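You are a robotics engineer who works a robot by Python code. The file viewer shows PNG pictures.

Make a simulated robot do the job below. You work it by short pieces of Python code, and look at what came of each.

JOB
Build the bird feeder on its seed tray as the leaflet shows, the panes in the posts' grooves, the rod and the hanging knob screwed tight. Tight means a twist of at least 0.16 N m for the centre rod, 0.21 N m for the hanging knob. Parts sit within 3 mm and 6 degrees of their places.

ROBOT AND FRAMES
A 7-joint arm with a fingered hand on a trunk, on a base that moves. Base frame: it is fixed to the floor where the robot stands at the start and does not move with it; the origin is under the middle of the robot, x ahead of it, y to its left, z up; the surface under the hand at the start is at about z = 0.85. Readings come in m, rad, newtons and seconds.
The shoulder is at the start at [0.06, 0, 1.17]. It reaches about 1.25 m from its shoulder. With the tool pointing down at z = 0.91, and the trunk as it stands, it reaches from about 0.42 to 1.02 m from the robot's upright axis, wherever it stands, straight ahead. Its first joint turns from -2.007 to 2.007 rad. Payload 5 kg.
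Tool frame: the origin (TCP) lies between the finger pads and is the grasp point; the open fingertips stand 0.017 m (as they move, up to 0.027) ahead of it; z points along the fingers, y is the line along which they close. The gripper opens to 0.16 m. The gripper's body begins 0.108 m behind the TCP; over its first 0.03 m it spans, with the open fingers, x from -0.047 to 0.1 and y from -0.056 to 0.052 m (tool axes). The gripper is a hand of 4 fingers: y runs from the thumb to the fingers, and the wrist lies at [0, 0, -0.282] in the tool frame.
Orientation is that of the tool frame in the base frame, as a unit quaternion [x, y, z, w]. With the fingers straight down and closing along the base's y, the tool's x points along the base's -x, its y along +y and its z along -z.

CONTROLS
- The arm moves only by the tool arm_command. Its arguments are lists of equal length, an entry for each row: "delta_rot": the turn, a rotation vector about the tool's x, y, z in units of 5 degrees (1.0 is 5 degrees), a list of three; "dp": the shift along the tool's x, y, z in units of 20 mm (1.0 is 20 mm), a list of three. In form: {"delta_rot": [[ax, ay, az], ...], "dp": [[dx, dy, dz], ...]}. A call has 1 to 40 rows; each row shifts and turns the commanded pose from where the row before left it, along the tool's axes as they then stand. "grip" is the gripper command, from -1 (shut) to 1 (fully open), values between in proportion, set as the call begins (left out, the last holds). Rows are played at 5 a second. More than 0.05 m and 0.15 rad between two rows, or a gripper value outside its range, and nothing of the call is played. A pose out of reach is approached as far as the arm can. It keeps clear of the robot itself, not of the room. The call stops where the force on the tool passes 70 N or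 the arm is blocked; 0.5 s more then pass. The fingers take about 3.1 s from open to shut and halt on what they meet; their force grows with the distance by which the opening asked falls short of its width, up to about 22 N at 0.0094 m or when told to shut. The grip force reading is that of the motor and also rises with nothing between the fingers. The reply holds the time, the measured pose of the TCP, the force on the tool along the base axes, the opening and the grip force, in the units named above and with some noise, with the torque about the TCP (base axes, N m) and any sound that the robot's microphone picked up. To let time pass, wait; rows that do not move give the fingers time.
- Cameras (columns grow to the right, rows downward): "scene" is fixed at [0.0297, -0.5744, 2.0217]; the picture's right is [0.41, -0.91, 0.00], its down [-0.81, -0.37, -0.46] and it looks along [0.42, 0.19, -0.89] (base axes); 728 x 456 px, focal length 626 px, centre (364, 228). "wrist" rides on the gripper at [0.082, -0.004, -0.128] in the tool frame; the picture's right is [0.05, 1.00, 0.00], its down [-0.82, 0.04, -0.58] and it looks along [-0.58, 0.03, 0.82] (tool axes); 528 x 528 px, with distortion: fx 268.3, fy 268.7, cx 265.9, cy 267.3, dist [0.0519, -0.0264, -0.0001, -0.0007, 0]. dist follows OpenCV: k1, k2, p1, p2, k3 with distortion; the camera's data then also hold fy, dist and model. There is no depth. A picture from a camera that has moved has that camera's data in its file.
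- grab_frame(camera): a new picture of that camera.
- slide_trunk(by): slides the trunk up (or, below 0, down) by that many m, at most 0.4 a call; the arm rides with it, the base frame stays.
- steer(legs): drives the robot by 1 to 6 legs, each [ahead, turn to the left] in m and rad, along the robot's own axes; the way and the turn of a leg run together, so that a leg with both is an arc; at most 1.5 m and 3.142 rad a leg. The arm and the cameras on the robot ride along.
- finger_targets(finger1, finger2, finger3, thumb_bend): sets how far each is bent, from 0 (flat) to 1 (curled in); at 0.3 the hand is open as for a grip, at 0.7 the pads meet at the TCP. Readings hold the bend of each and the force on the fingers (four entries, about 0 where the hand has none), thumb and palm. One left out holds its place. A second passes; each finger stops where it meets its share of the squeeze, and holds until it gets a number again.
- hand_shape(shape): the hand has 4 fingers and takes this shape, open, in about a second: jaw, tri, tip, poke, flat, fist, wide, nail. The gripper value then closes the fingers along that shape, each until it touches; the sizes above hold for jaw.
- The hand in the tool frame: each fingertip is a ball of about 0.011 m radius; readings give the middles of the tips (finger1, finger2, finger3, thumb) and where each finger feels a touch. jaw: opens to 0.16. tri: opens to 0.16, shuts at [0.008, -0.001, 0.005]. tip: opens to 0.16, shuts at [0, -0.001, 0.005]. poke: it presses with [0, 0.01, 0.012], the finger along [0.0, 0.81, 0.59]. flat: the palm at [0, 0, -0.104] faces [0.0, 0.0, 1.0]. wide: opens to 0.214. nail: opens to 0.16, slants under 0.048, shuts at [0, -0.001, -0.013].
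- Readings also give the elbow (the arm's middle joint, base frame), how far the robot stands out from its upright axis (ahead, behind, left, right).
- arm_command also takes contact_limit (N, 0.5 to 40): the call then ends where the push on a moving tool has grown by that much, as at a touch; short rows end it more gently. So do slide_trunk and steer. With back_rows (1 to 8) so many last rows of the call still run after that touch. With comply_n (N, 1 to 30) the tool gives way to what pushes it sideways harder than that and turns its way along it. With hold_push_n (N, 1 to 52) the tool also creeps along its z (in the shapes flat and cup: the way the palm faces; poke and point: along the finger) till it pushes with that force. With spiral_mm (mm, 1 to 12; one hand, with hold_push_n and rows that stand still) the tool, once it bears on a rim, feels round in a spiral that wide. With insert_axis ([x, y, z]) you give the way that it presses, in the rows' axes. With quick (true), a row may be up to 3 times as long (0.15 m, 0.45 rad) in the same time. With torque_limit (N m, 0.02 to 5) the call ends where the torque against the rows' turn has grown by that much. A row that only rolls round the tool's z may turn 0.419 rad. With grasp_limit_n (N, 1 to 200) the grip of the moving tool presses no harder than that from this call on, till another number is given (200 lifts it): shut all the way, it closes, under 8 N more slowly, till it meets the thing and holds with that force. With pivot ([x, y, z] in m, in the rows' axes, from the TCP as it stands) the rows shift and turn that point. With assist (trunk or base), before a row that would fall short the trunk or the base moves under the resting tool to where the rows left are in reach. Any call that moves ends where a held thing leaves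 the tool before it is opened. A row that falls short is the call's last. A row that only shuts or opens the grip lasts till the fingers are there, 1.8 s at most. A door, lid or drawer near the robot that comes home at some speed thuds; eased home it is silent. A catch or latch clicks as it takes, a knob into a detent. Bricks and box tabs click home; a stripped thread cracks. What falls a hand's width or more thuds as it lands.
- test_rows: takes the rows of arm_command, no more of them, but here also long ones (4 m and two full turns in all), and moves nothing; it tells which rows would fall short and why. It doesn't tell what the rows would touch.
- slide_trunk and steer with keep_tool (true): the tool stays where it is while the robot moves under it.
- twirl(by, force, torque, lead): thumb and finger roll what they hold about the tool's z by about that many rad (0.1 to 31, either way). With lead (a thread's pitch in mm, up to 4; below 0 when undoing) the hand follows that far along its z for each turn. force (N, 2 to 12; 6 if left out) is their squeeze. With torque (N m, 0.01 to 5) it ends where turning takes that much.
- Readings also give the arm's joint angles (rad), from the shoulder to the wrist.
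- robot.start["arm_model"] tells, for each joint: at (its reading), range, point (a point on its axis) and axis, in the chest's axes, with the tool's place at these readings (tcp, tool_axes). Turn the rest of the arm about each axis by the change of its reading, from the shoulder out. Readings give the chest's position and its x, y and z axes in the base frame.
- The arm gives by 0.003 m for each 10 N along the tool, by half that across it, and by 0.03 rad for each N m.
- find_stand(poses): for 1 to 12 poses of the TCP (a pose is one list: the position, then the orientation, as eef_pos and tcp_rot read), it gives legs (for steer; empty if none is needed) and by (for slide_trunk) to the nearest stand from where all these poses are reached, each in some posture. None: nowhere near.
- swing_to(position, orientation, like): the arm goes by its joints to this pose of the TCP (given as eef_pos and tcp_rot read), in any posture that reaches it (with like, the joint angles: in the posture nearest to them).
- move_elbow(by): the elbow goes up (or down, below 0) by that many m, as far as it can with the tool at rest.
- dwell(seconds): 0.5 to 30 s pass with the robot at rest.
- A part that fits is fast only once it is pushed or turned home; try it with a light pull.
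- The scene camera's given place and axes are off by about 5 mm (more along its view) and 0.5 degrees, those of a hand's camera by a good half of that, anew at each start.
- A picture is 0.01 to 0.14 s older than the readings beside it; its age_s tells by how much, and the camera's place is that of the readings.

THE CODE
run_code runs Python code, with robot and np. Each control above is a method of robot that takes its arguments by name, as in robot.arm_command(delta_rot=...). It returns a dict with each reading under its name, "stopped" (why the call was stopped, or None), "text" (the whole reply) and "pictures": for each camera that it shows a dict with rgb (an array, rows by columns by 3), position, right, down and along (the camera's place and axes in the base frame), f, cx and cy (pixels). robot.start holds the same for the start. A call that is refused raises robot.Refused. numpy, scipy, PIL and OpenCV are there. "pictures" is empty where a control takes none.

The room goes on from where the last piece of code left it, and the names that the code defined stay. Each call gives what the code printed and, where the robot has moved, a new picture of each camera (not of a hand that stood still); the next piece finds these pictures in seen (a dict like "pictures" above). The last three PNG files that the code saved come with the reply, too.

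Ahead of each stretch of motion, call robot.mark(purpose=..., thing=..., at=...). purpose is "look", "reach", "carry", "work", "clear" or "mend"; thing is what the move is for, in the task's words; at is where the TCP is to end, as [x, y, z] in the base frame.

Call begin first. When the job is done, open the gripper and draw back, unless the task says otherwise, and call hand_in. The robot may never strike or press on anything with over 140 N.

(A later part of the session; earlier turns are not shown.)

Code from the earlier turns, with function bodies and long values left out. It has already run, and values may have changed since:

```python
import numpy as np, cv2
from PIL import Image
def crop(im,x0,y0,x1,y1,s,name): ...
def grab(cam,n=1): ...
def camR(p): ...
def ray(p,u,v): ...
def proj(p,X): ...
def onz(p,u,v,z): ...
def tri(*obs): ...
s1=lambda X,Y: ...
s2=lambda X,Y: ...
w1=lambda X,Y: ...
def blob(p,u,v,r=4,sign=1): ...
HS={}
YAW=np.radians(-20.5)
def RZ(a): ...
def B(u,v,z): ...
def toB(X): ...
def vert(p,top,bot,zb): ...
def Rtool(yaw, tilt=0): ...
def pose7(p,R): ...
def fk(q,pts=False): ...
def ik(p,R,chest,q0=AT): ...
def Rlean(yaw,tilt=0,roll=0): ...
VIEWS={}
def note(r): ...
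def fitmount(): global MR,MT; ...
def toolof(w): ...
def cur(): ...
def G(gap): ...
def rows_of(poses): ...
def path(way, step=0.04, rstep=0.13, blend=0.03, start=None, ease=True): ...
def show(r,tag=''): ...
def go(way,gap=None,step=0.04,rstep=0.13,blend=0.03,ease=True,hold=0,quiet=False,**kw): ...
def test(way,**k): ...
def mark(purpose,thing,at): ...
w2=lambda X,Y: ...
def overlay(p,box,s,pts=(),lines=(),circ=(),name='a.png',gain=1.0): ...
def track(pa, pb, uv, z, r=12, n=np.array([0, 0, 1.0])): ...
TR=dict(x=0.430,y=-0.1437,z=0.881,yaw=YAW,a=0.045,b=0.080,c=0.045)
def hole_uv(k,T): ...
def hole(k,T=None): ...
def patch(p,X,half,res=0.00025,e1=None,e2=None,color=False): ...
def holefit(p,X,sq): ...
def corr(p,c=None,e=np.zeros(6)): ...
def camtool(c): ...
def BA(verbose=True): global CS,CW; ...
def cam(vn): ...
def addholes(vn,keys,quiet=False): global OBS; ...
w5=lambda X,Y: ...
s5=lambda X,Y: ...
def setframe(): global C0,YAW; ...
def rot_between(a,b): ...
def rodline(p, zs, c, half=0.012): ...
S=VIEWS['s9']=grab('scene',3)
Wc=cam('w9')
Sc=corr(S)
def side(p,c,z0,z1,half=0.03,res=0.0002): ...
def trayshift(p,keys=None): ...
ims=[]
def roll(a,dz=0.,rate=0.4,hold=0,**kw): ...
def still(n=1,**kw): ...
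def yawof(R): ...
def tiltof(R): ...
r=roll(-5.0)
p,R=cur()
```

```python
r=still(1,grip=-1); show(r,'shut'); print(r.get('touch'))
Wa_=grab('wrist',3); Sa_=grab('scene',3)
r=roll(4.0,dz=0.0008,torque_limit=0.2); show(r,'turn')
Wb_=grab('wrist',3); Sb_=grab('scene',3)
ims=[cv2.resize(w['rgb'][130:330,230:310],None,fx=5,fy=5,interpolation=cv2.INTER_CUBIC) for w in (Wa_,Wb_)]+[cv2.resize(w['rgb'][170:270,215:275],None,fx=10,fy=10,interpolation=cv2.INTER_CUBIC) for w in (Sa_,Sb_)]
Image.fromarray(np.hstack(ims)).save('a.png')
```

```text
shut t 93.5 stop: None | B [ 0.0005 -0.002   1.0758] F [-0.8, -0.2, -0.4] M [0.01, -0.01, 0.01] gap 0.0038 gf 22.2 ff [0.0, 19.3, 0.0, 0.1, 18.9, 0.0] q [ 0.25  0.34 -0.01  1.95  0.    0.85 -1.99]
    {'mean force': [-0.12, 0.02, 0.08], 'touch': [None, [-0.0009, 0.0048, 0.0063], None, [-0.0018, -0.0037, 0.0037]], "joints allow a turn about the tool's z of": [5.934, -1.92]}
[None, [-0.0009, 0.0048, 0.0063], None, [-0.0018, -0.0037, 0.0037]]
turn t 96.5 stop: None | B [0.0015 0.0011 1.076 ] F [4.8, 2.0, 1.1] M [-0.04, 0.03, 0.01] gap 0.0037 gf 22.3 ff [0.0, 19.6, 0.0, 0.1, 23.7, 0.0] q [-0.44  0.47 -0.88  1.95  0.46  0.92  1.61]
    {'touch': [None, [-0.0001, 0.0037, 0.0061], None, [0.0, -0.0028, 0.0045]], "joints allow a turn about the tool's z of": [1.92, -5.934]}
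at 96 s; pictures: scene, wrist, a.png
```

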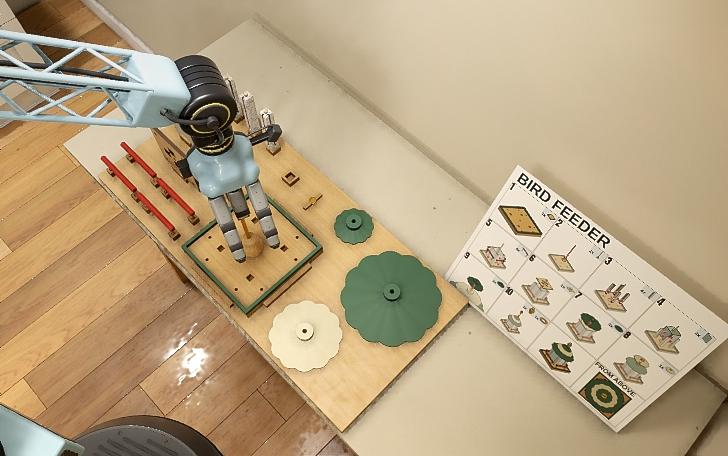

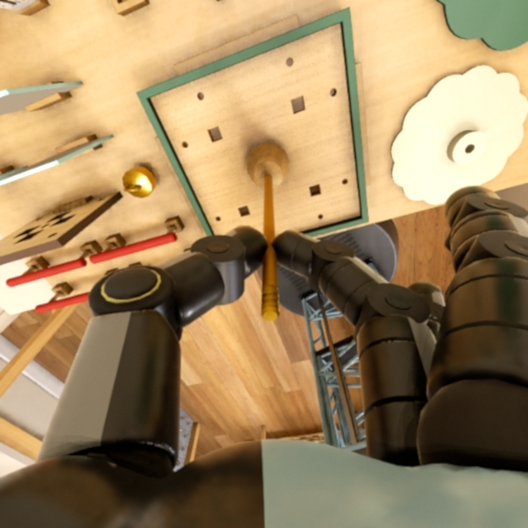

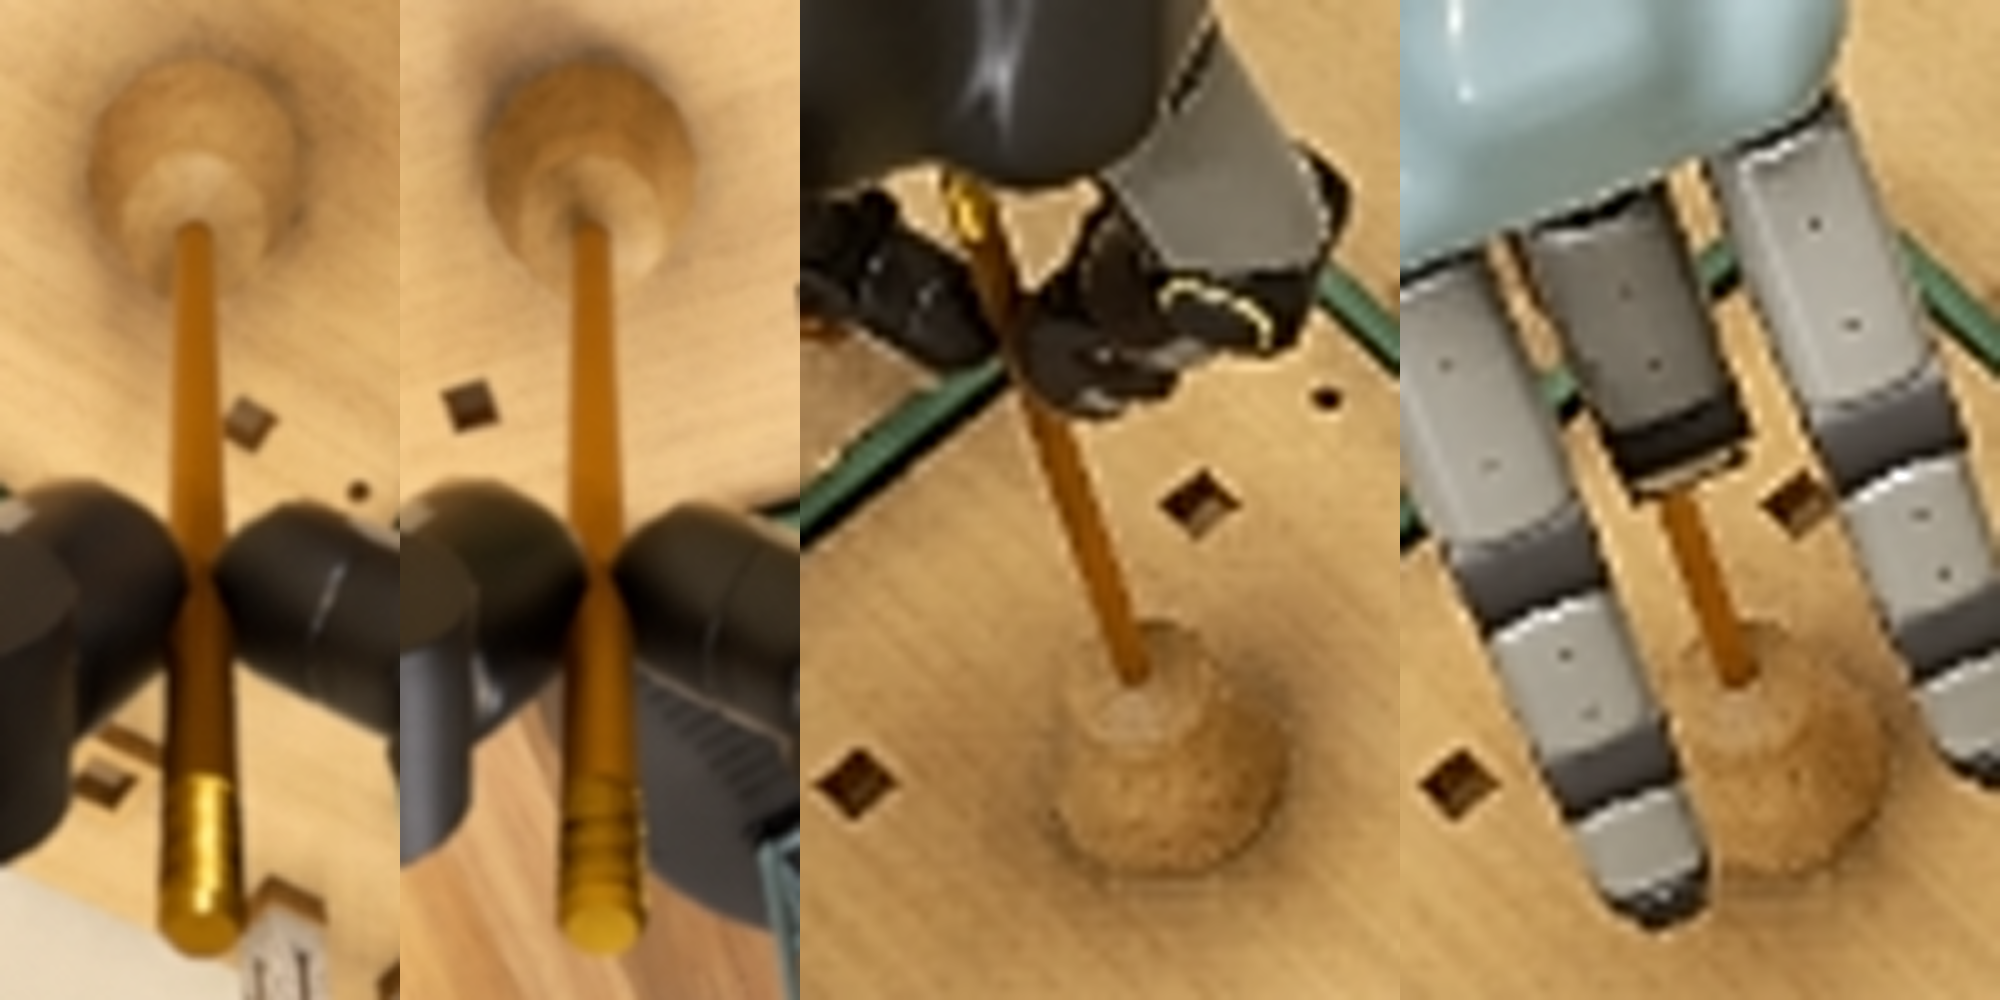

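```python
def roll(a,dz=0.,rate=0.4,hold=0,pre=0,**kw):
    n=int(np.ceil(abs(a)/rate)); w=np.ones(n); 
    if n>3: w=np.r_[0.5,np.ones(n-1),0.5]
    w=w/w.sum()
    dr=[[0,0,0]]*pre+[[0,0,float(a*x/np.radians(5))] for x in w]+[[0,0,0]]*hold; dp=[[0,0,0]]*pre+[[0,0,float(dz*x/0.02)] for x in w]+[[0,0,0]]*hold
    return note(robot.arm_command(delta_rot=dr,dp=dp,**kw))
ST=[(Wa_,Sa_)]
for k in range(2):
    r=roll(-4.0,pre=1,grip=G(0.016)); show(r,'back')
    ST.append((grab('wrist',3),grab('scene',3)))
    r=roll(4.0,dz=0.0006,pre=1,grip=-1,torque_limit=0.2); show(r,'turn')
    if r['stopped']: break
Image.fromarray(np.hstack([side(corr(w),hole('c'),0.85,1.14,0.02) for w,s in ST]+[side(corr(s),hole('c'),0.85,1.14,0.03) for w,s in ST])).save('a.png')
```

```text
back t 101.3 stop: None | B [ 0.0003 -0.0008  1.0757] F [0.0, 0.4, 0.7] M [-0.01, -0.04, 0.03] gap 0.0182 gf 0.0 ff [0.1, 0.0, 0.0, 0.0, 0.1, 0.1] q [ 0.25  0.34 -0.01  1.95 -0.    0.85 -1.99]
    {"joints allow a turn about the tool's z of": [5.934, -1.92]}
turn t 105.4 stop: None | B [ 0.0003 -0.0009  1.0745] F [4.0, 1.2, -0.3] M [-0.01, 0.01, 0.05] gap 0.0036 gf 21.7 ff [0.0, 19.2, 0.1, 0.0, 22.4, 0.0] q [-0.44  0.47 -0.87  1.95  0.45  0.92  1.62]
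    {'touch': [None, [-0.0024, 0.0043, 0.0051], None, [-0.0021, -0.0038, 0.0045]], "joints allow a turn about the tool's z of": [1.92, -5.934]}
back t 110.3 stop: None | B [ 0.0009 -0.0013  1.0759] F [0.1, -1.1, -0.4] M [0.03, -0.04, -0.01] gap 0.018 gf 0.0 ff [0.1, 0.0, 0.1, 0.0, 0.0, 0.1] q [ 0.26  0.34 -0.    1.95 -0.    0.85 -1.99]
    {"joints allow a turn about the tool's z of": [5.934, -1.92]}
turn t 114.5 stop: None | B [0.0012 0.0005 1.0736] F [2.1, 2.4, 0.0] M [-0.04, 0.05, 0.02] gap 0.0058 gf 21.7 ff [0.0, 18.0, 0.0, 0.0, 21.3, 0.0] q [-0.44  0.47 -0.87  1.95  0.45  0.92  1.62]
    {'touch': [None, [-0.0002, 0.0033, 0.0045], None, [0.0011, -0.0035, 0.0029]], "joints allow a turn about the tool's z of": [1.92, -5.934]}
at 114 s; pictures: scene, wrist, a.png
```

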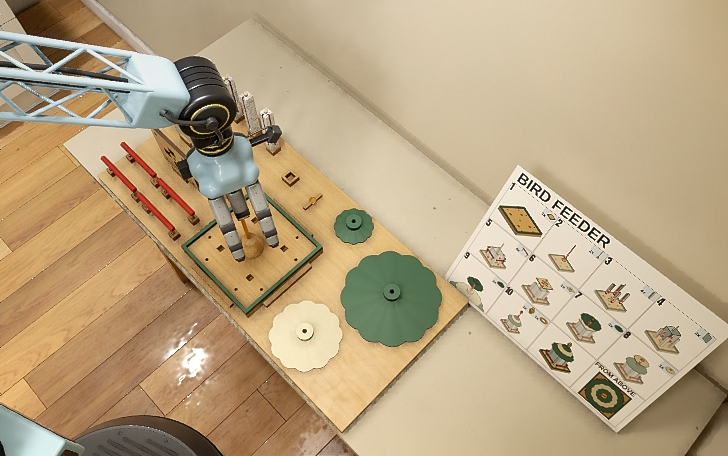

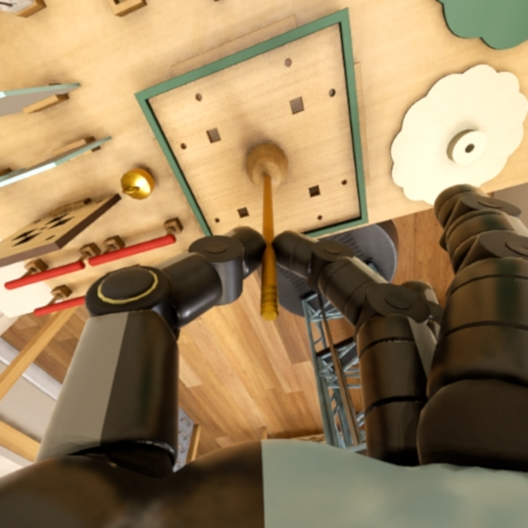

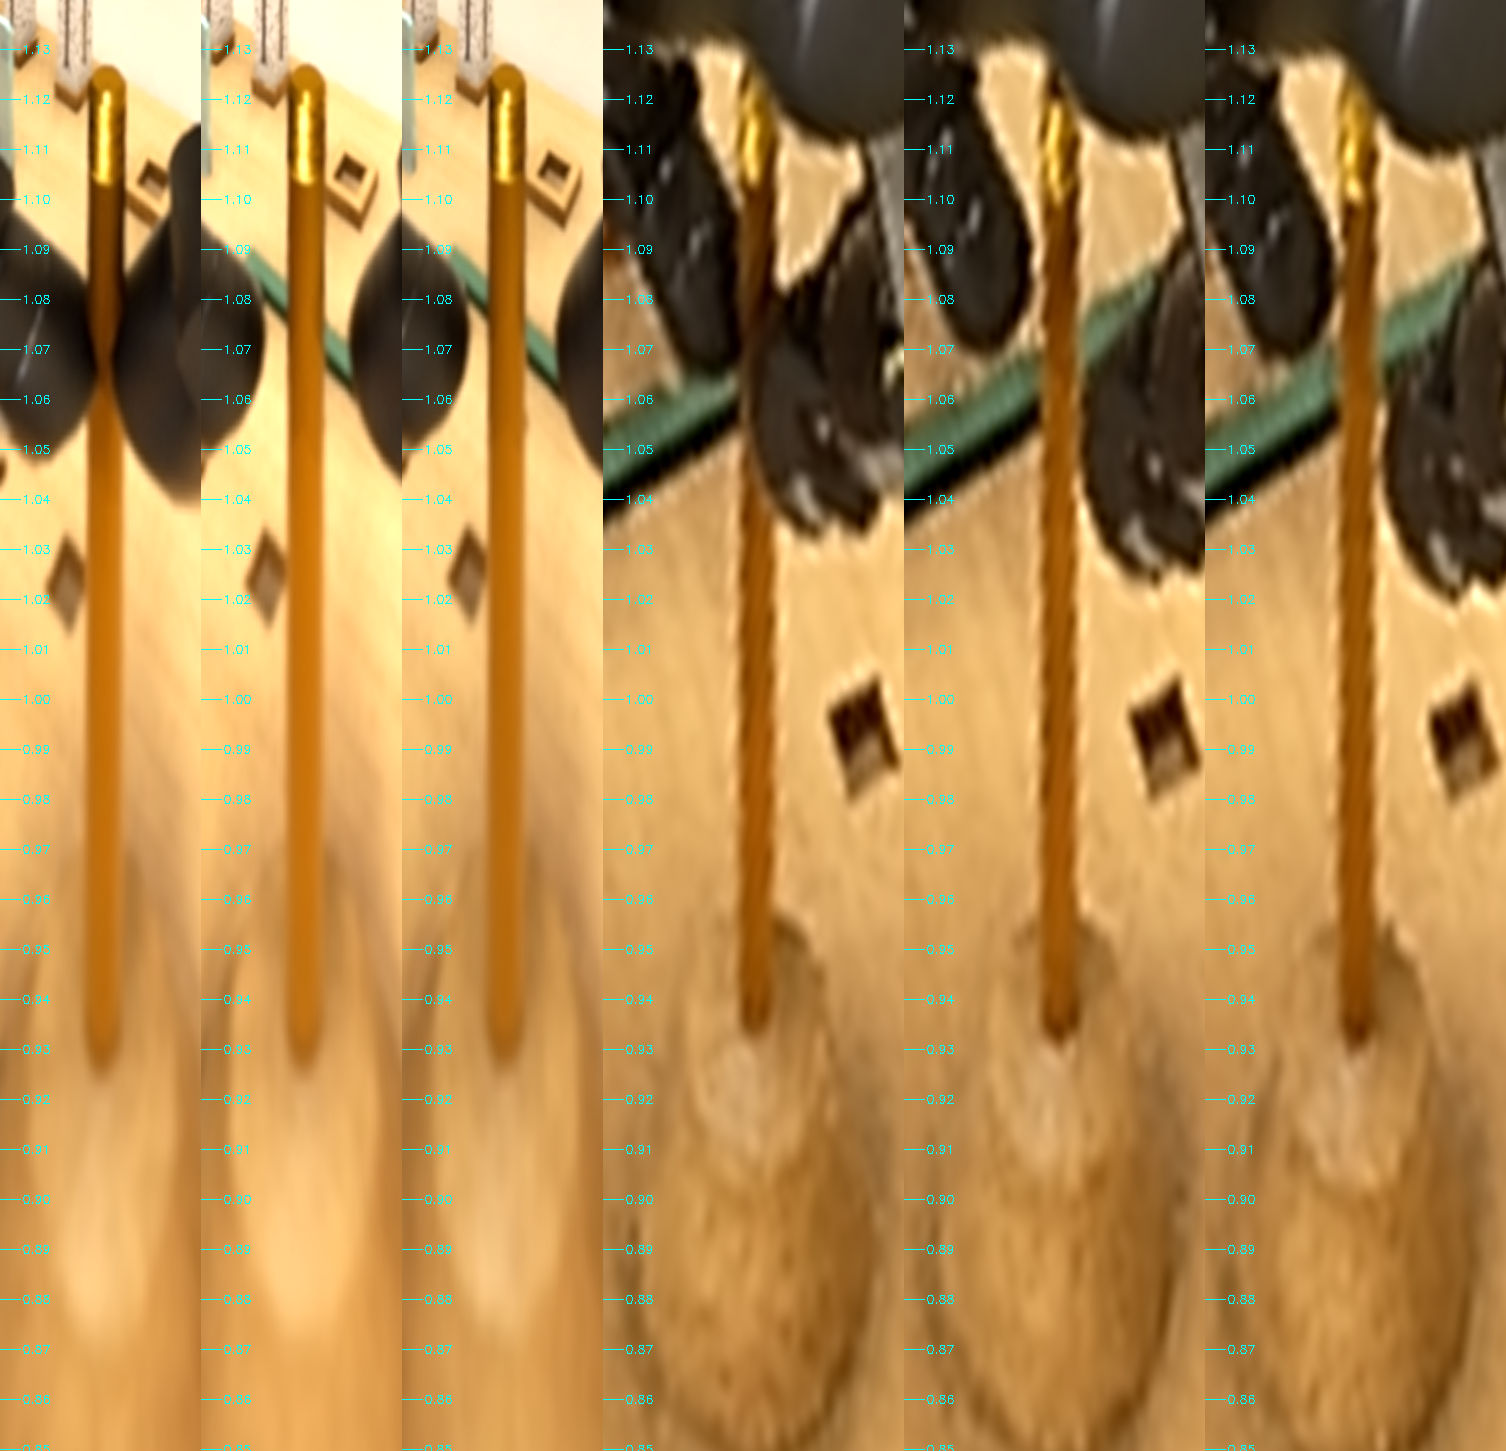

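```python
r=roll(-4.0,pre=1,grip=G(0.016)); show(r,'back')
ST.append((grab('wrist',3),grab('scene',3)))
r=roll(4.0,dz=0.001,pre=1,grip=-1,torque_limit=0.2); show(r,'turn')
for i,(w,s) in enumerate(ST):
    VIEWS['wr%d'%i]=w; addholes('wr%d'%i,['sB','sC','sD','p3','p5','p6','p7','p8','p4'],True)
BA(False)
Image.fromarray(np.hstack([side(cam('wr%d'%i),hole('c'),0.84,1.14,0.015) for i in range(len(ST))]+[side(corr(s),hole('c'),0.84,1.14,0.03) for w,s in ST])).save('a.png')
```

```text
back t 118.5 stop: None | B [ 0.001  -0.0014  1.073 ] F [0.2, 0.7, -0.9] M [-0.01, 0.01, -0.01] gap 0.0153 gf 0.1 ff [0.0, 0.0, 0.0, 0.0, 0.0, 0.0] q [ 0.26  0.34 -0.    1.95 -0.    0.85 -2.  ]
    {"joints allow a turn about the tool's z of": [5.934, -1.92]}
turn t 122.1 stop: None | B [ 0.0016 -0.0013  1.0726] F [2.9, 1.9, 0.8] M [-0.03, 0.01, 0.05] gap 0.0041 gf 22.2 ff [0.0, 19.1, 0.0, 0.0, 22.0, 0.0] q [-0.43  0.47 -0.86  1.95  0.44  0.91  1.62]
    {'touch': [None, [-0.0005, 0.0038, 0.0049], None, [-0.0008, -0.0025, 0.0042]], "joints allow a turn about the tool's z of": [1.92, -5.934]}
at 122 s; pictures: scene, wrist, a.png
```

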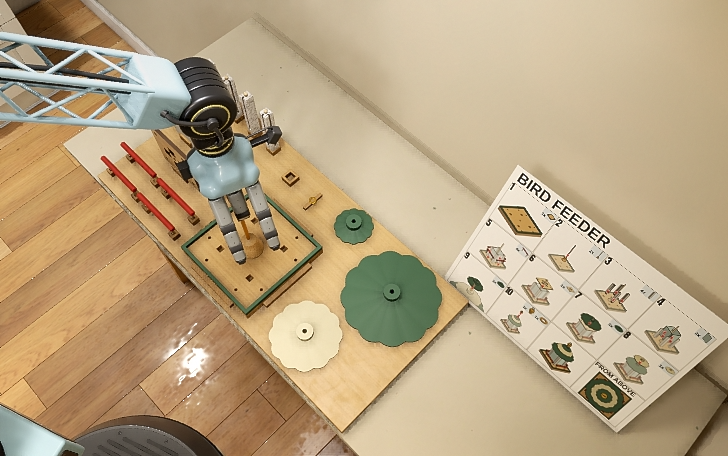

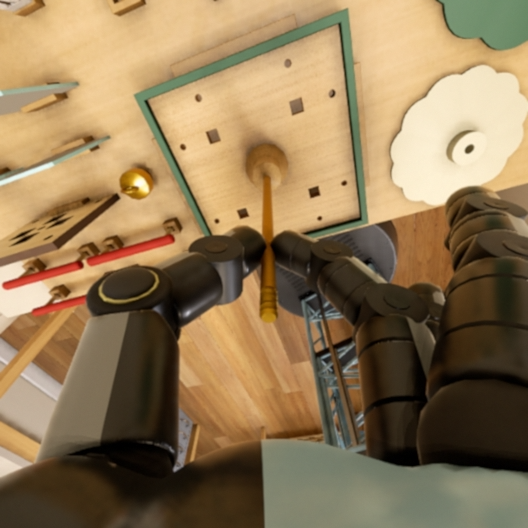

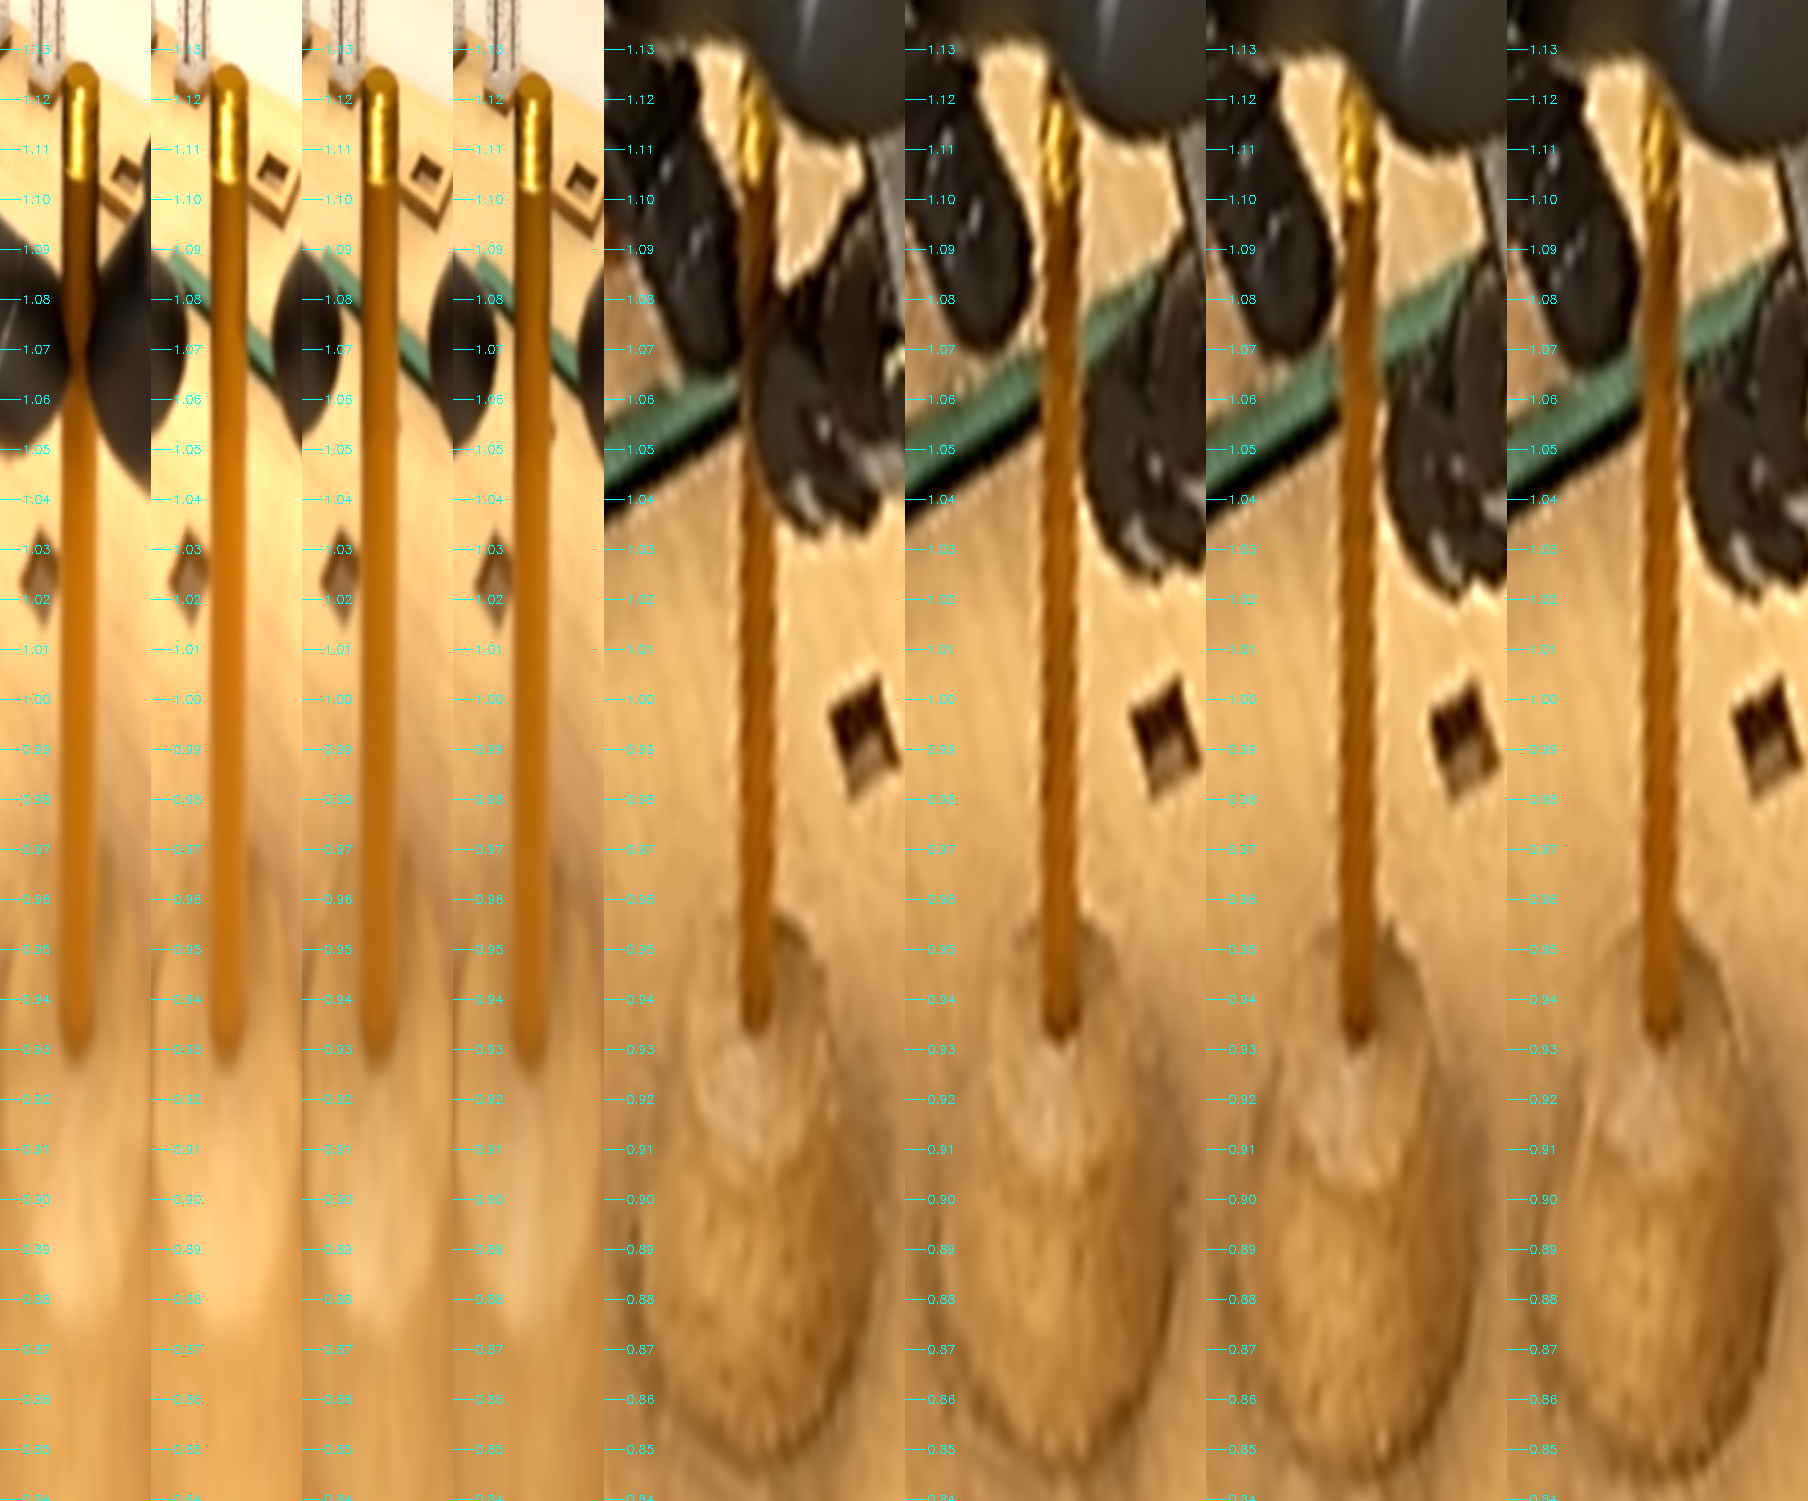

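```python
for k in range(5):
    r=roll(-4.7,pre=1,grip=G(0.016))
    ST.append((grab('wrist',3),grab('scene',3)))
    r=roll(4.7,dz=0.00075,pre=1,grip=-1,torque_limit=0.2); show(r,'turn')
    if r['stopped'] or r['moment'][2]>0.1: break
ims=[]
for i,(w,s) in list(enumerate(ST))[4:]:
    VIEWS['wr%d'%i]=w; addholes('wr%d'%i,['sB','sC','sD','p3','p5','p6','p7','p8','p4'],True)
BA(False)
Image.fromarray(np.hstack([side(cam('wr%d'%i),hole('c'),0.84,1.14,0.015) for i in range(3,len(ST))]+[side(corr(s),hole('c'),0.84,1.14,0.03) for w,s in ST[-2:]])).save('a.png')
```

```text
turn t 130.8 stop: None | B [ 0.0008 -0.0004  1.0701] F [3.1, 1.3, -0.2] M [-0.01, 0.05, 0.03] gap 0.0031 gf 22.1 ff [0.0, 18.8, 0.1, 0.1, 20.8, 0.1] q [-0.43  0.47 -0.86  1.95  0.45  0.91  1.62]
    {'touch': [None, [-0.0009, 0.0042, 0.0058], None, [-0.0019, -0.004, 0.0039]], "joints allow a turn about the tool's z of": [1.92, -5.934]}
turn t 139.8 stop: None | B [ 0.0023 -0.0025  1.0718] F [3.2, -3.4, 1.2] M [0.02, 0.01, 0.0] gap 0.0025 gf 0.1 ff [0.0, 0.1, 0.0, 0.1, 0.1, 0.1] q [-0.43  0.47 -0.86  1.95  0.44  0.92  1.62]
    {"joints allow a turn about the tool's z of": [1.92, -5.934]}
turn t 147.1 stop: stopped in row 8: the held thing left the tool; the commanded pose is now the measured one | B [-0.0012  0.0026  1.0707] F [-2.2, 4.1, -0.5] M [0.02, -0.01, 0.07] gap 0.0008 gf 22.2 ff [0.0, 0.0, 0.0, 0.1, 0.1, 0.0] q [ 0.08  0.35 -0.2   1.96  0.09  0.84 -0.94]
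    {"joints allow a turn about the tool's z of": [4.887, -3.142], 'stopped in row 8': 'the held thing left the tool; the commanded pose is now the measured one'}
at 147 s; pictures: scene, wrist, a.png
```

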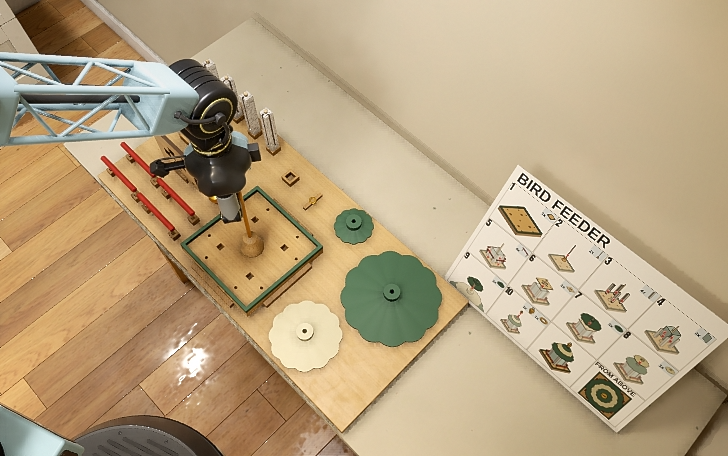

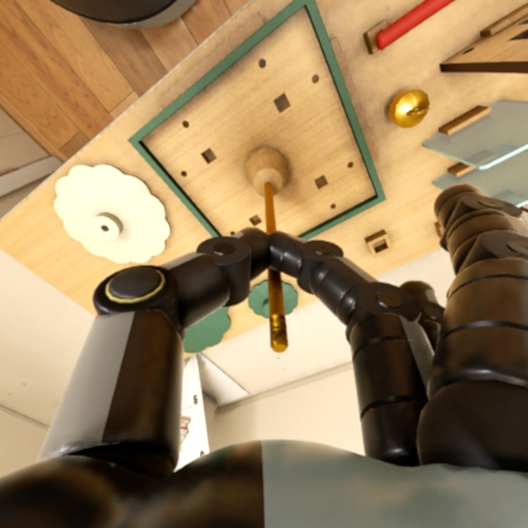

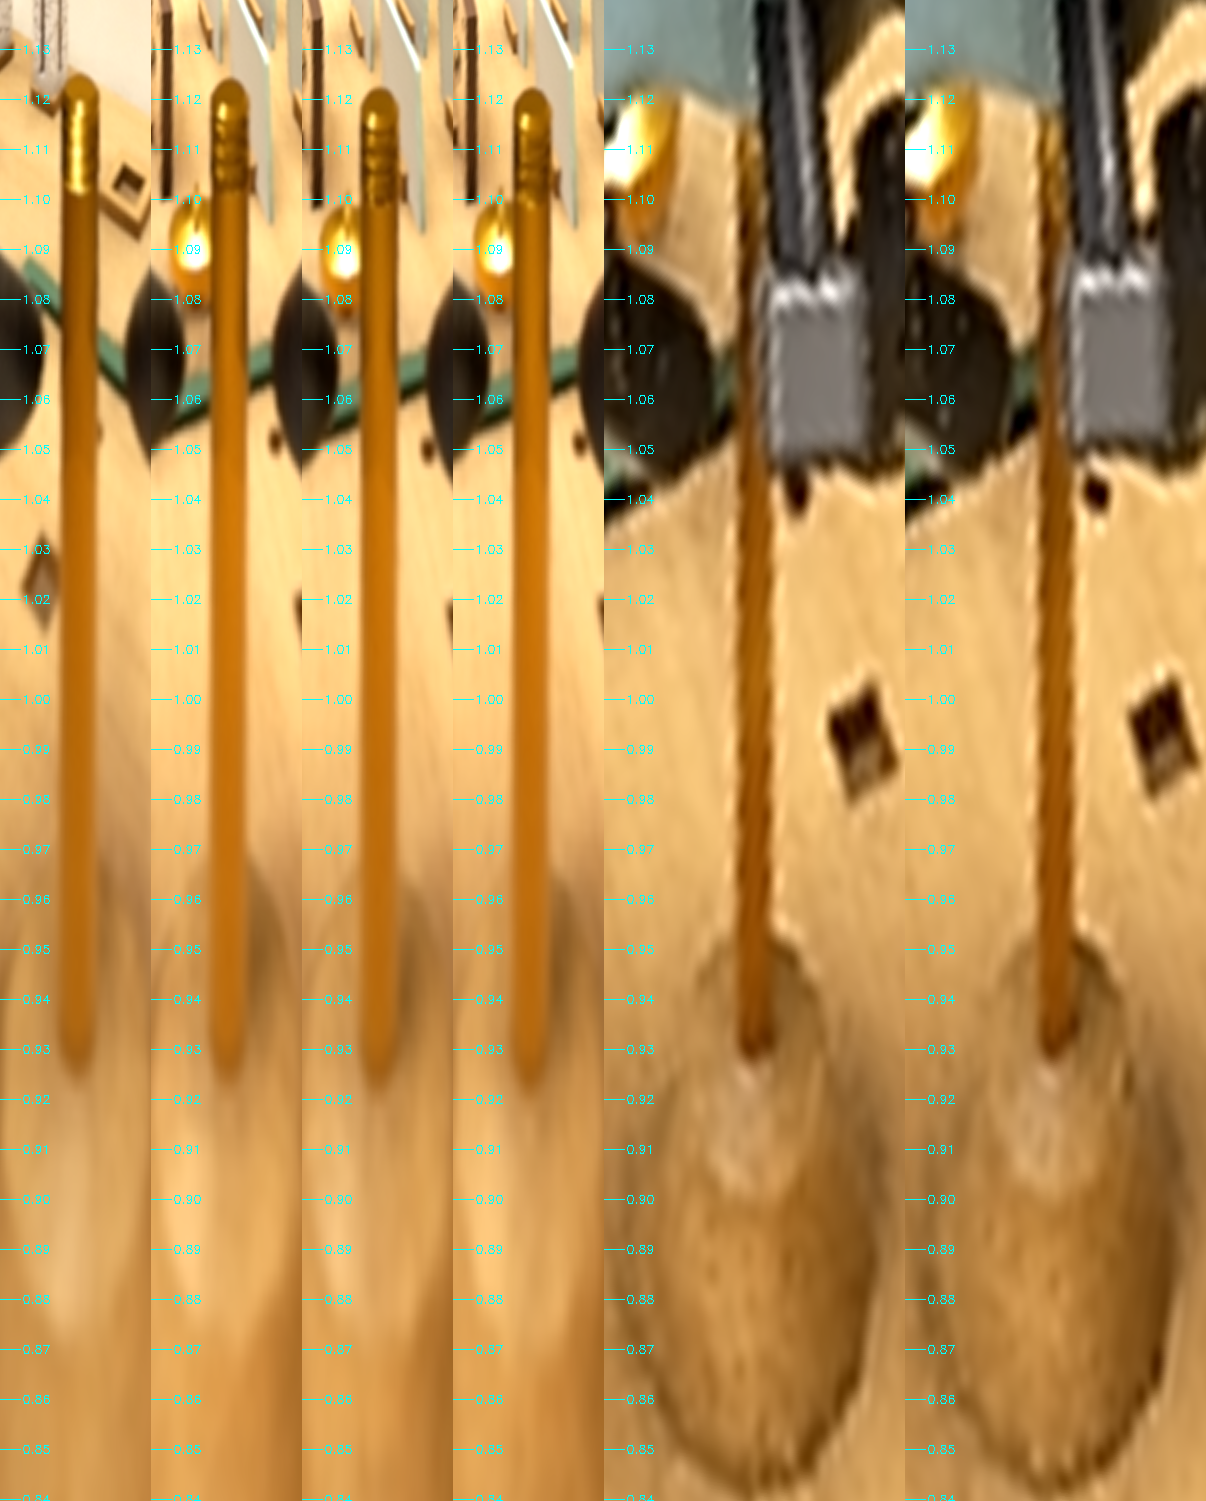

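```python
Sx=grab('scene',2); print('tray before',trayshift(corr(Sx)))
mark('mend','centre rod',cur()[0])
r=still(2,grip=G(0.02)); show(r)
W=grab('wrist',3); S=grab('scene',3); print('tray after',trayshift(corr(S)))
Image.fromarray(np.hstack([cv2.resize(s['rgb'][170:330,170:335],None,fx=5,fy=5,interpolation=cv2.INTER_CUBIC) for s in (Sx,S)])).save('a.png')
```

```text
tray before (array([1.7644, 1.5242]), np.float64(-0.6148010391218056), 9, np.float64(0.8039888138681849))
 t 148.8 stop: None | B [-0.0011  0.0024  1.0707] F [-0.4, 0.8, 0.0] M [0.01, 0.03, -0.02] gap 0.021 gf 0.0 ff [0.0, 0.1, 0.1, 0.0, 0.0, 0.0] q [ 0.08  0.35 -0.2   1.96  0.09  0.84 -0.94]
    {'mean force': [-0.89, 1.39, -0.66], "joints allow a turn about the tool's z of": [4.887, -3.142]}
tray after (array([ 0.2108, -0.2286]), np.float64(-0.18574418465559173), 11, np.float64(0.07424344495849025))
at 149 s; pictures: scene, wrist, a.png
```

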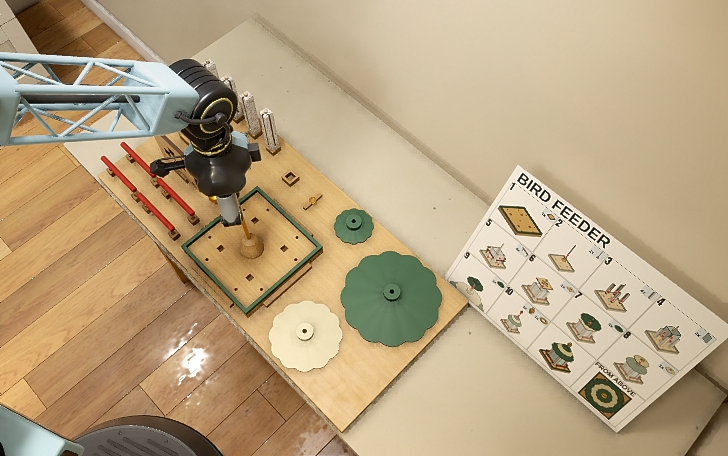

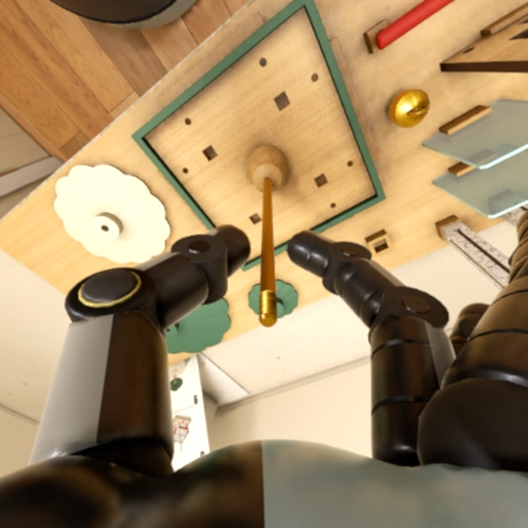

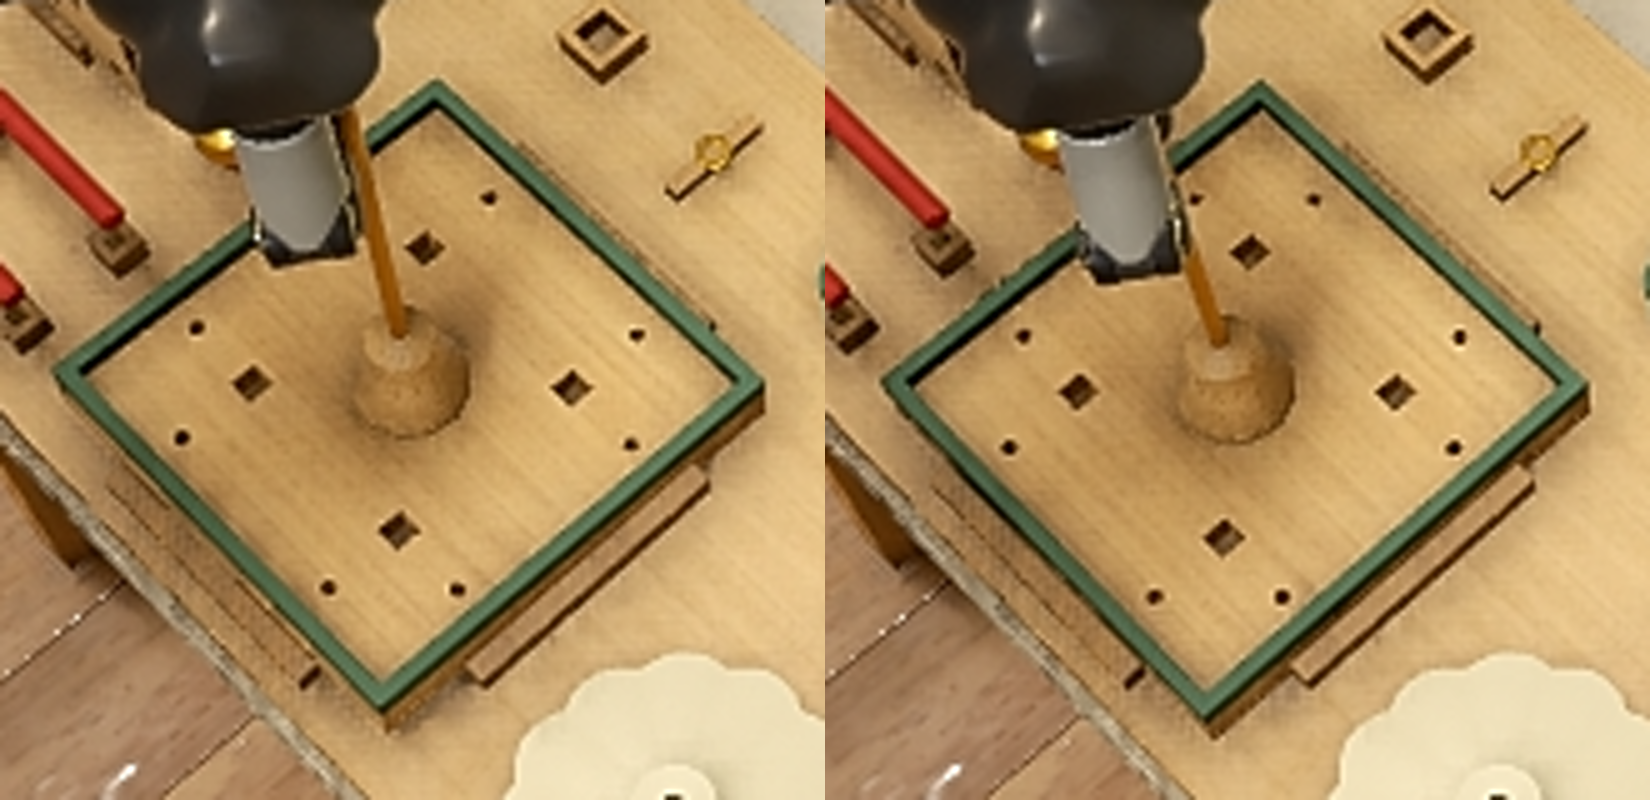

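```python
p,R=cur(); print(yawof(R))
TIPC=np.array([0,-0.0015,0.005])
def at_tips(X,R): return (np.array(X)-R@TIPC,R)
Rc=Rlean(155,35,-5)
way=[at_tips(B(0,0,1.035),Rlean(155,28,-3)),at_tips(B(0,0,1.0),Rc),at_tips(B(0,0,0.9215),Rc)]
t=test(way); print(t['text'])
mark('reach','centre rod',way[-1][0])
r=go(way,gap=0.052,step=0.025,blend=0.015)
W=VIEWS['w10']=grab('wrist',3); S=grab('scene',2); p,R=cur(); print([toB(p+R@np.array(t)) for t in r['fingertips']])
_=overlay(corr(W),(150,130,400,380),4.5,lines=[[hole('c'),hole('c')+[0,0,0.1]]]+[[hole('c')+[rad*np.cos(t),rad*np.sin(t),h] for t in np.linspace(0,2*np.pi,25)] for rad,h in [(0.023,0.0),(0.0144,0.038)]],pts=[p+R@TIPC])
```

```text
145.1201494994103
every row is in reach
fingertips at the last pose, as now bent (base frame): [[0.489, -0.031, 0.93], [0.448, -0.132, 0.923], [0.525, -0.065, 0.964], [0.418, -0.163, 0.921]]
 t 151.9 stop: None | B [-0.0039  0.0003  0.9261] F [0.1, -0.4, 0.4] M [0.02, -0.02, -0.01] gap 0.0521 gf 0.1 ff [0.0, 0.0, 0.0, 0.0, 0.1, 0.0] q [-0.61  0.67 -0.84  2.39 -0.46 -0.29 -0.31]
    {"joints allow a turn about the tool's z of": [5.934, -3.84]}
[array([0.0113, 0.1275, 0.931 ]), array([0.0135, 0.0337, 0.9236]), array([0.057 , 0.108 , 0.9644]), array([-0.0158, -0.0352,  0.9198])]
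at 152 s; pictures: scene, wrist, a.png
```

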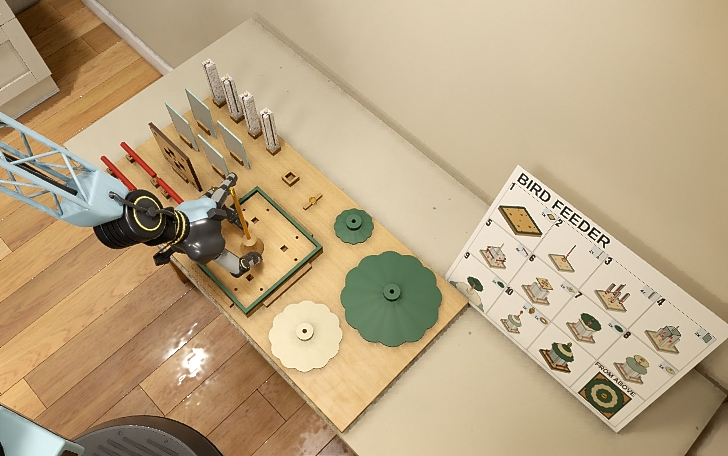

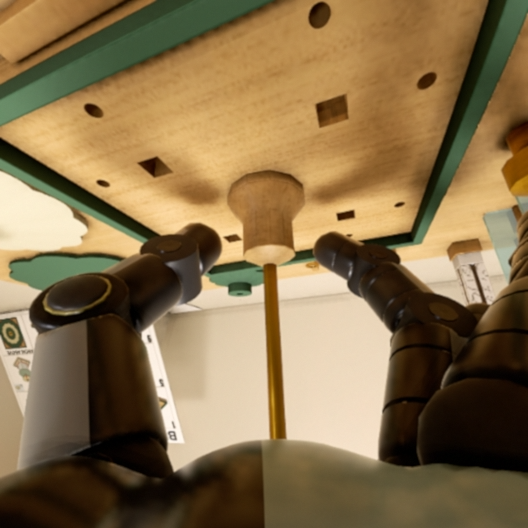

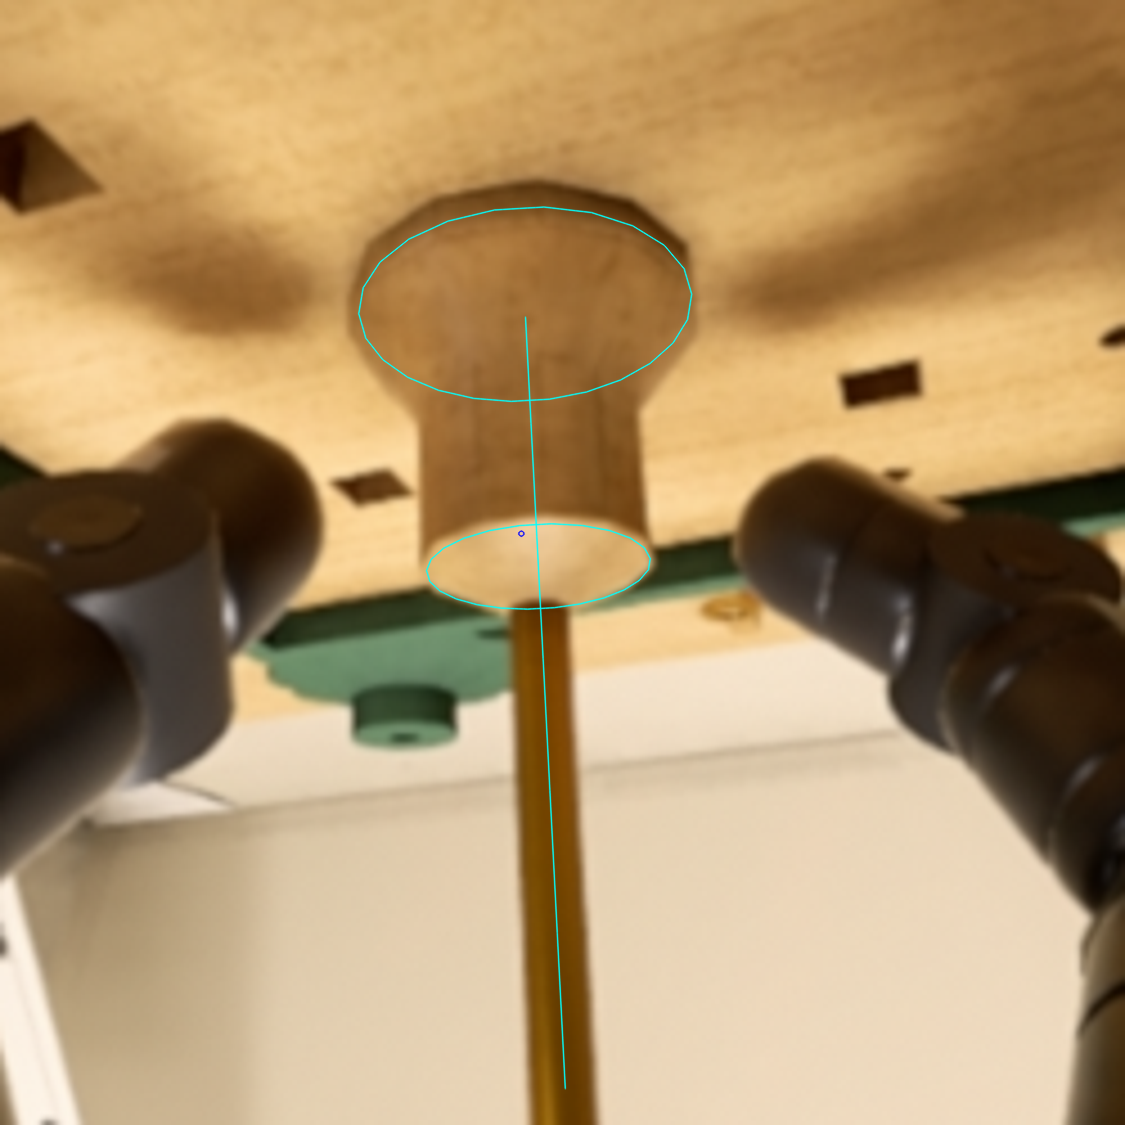

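```python
def zoom(p,X,half=20,s=10,gain=1.0):
    u,v=proj(p,X); x0,y0=int(u)-half,int(v)-half
    M=np.array([[s,0,-x0*s+(s-1)/2],[0,s,-y0*s+(s-1)/2]],float)
    im=cv2.warpAffine(np.clip(p['f32']*gain,0,255).astype(np.uint8),M,(2*half*s,2*half*s),flags=cv2.INTER_CUBIC); return im,(x0,y0)
K0=B(0.024,0.143,0.9)
def sideviews(vs,c,z0,z1,half=0.03,res=0.0002,name='a.png'):
    Image.fromarray(np.hstack([side(cam(v) if isinstance(v,str) and v[0]=='w' else corr(VIEWS[v] if isinstance(v,str) else v),c,z0,z1,half,res) for v in vs])).save(name)
ims=[];org=[]
vs=['w1','w4','w5','w7','wr0','s0']
for v in vs:
    im,o=zoom(cam(v) if v[0]=='w' else corr(VIEWS[v]),K0,30,5); ims.append(im); org.append(o)
Image.fromarray(np.hstack(ims)).save('a.png'); print(org)
crop(W['rgb'],440,100,528,300,6,'b.png')
```

```text
[(379, -7), (365, 8), (319, 189), (321, 194), (321, 213), (185, 164)]
at 152 s; pictures: a.png, b.png
```

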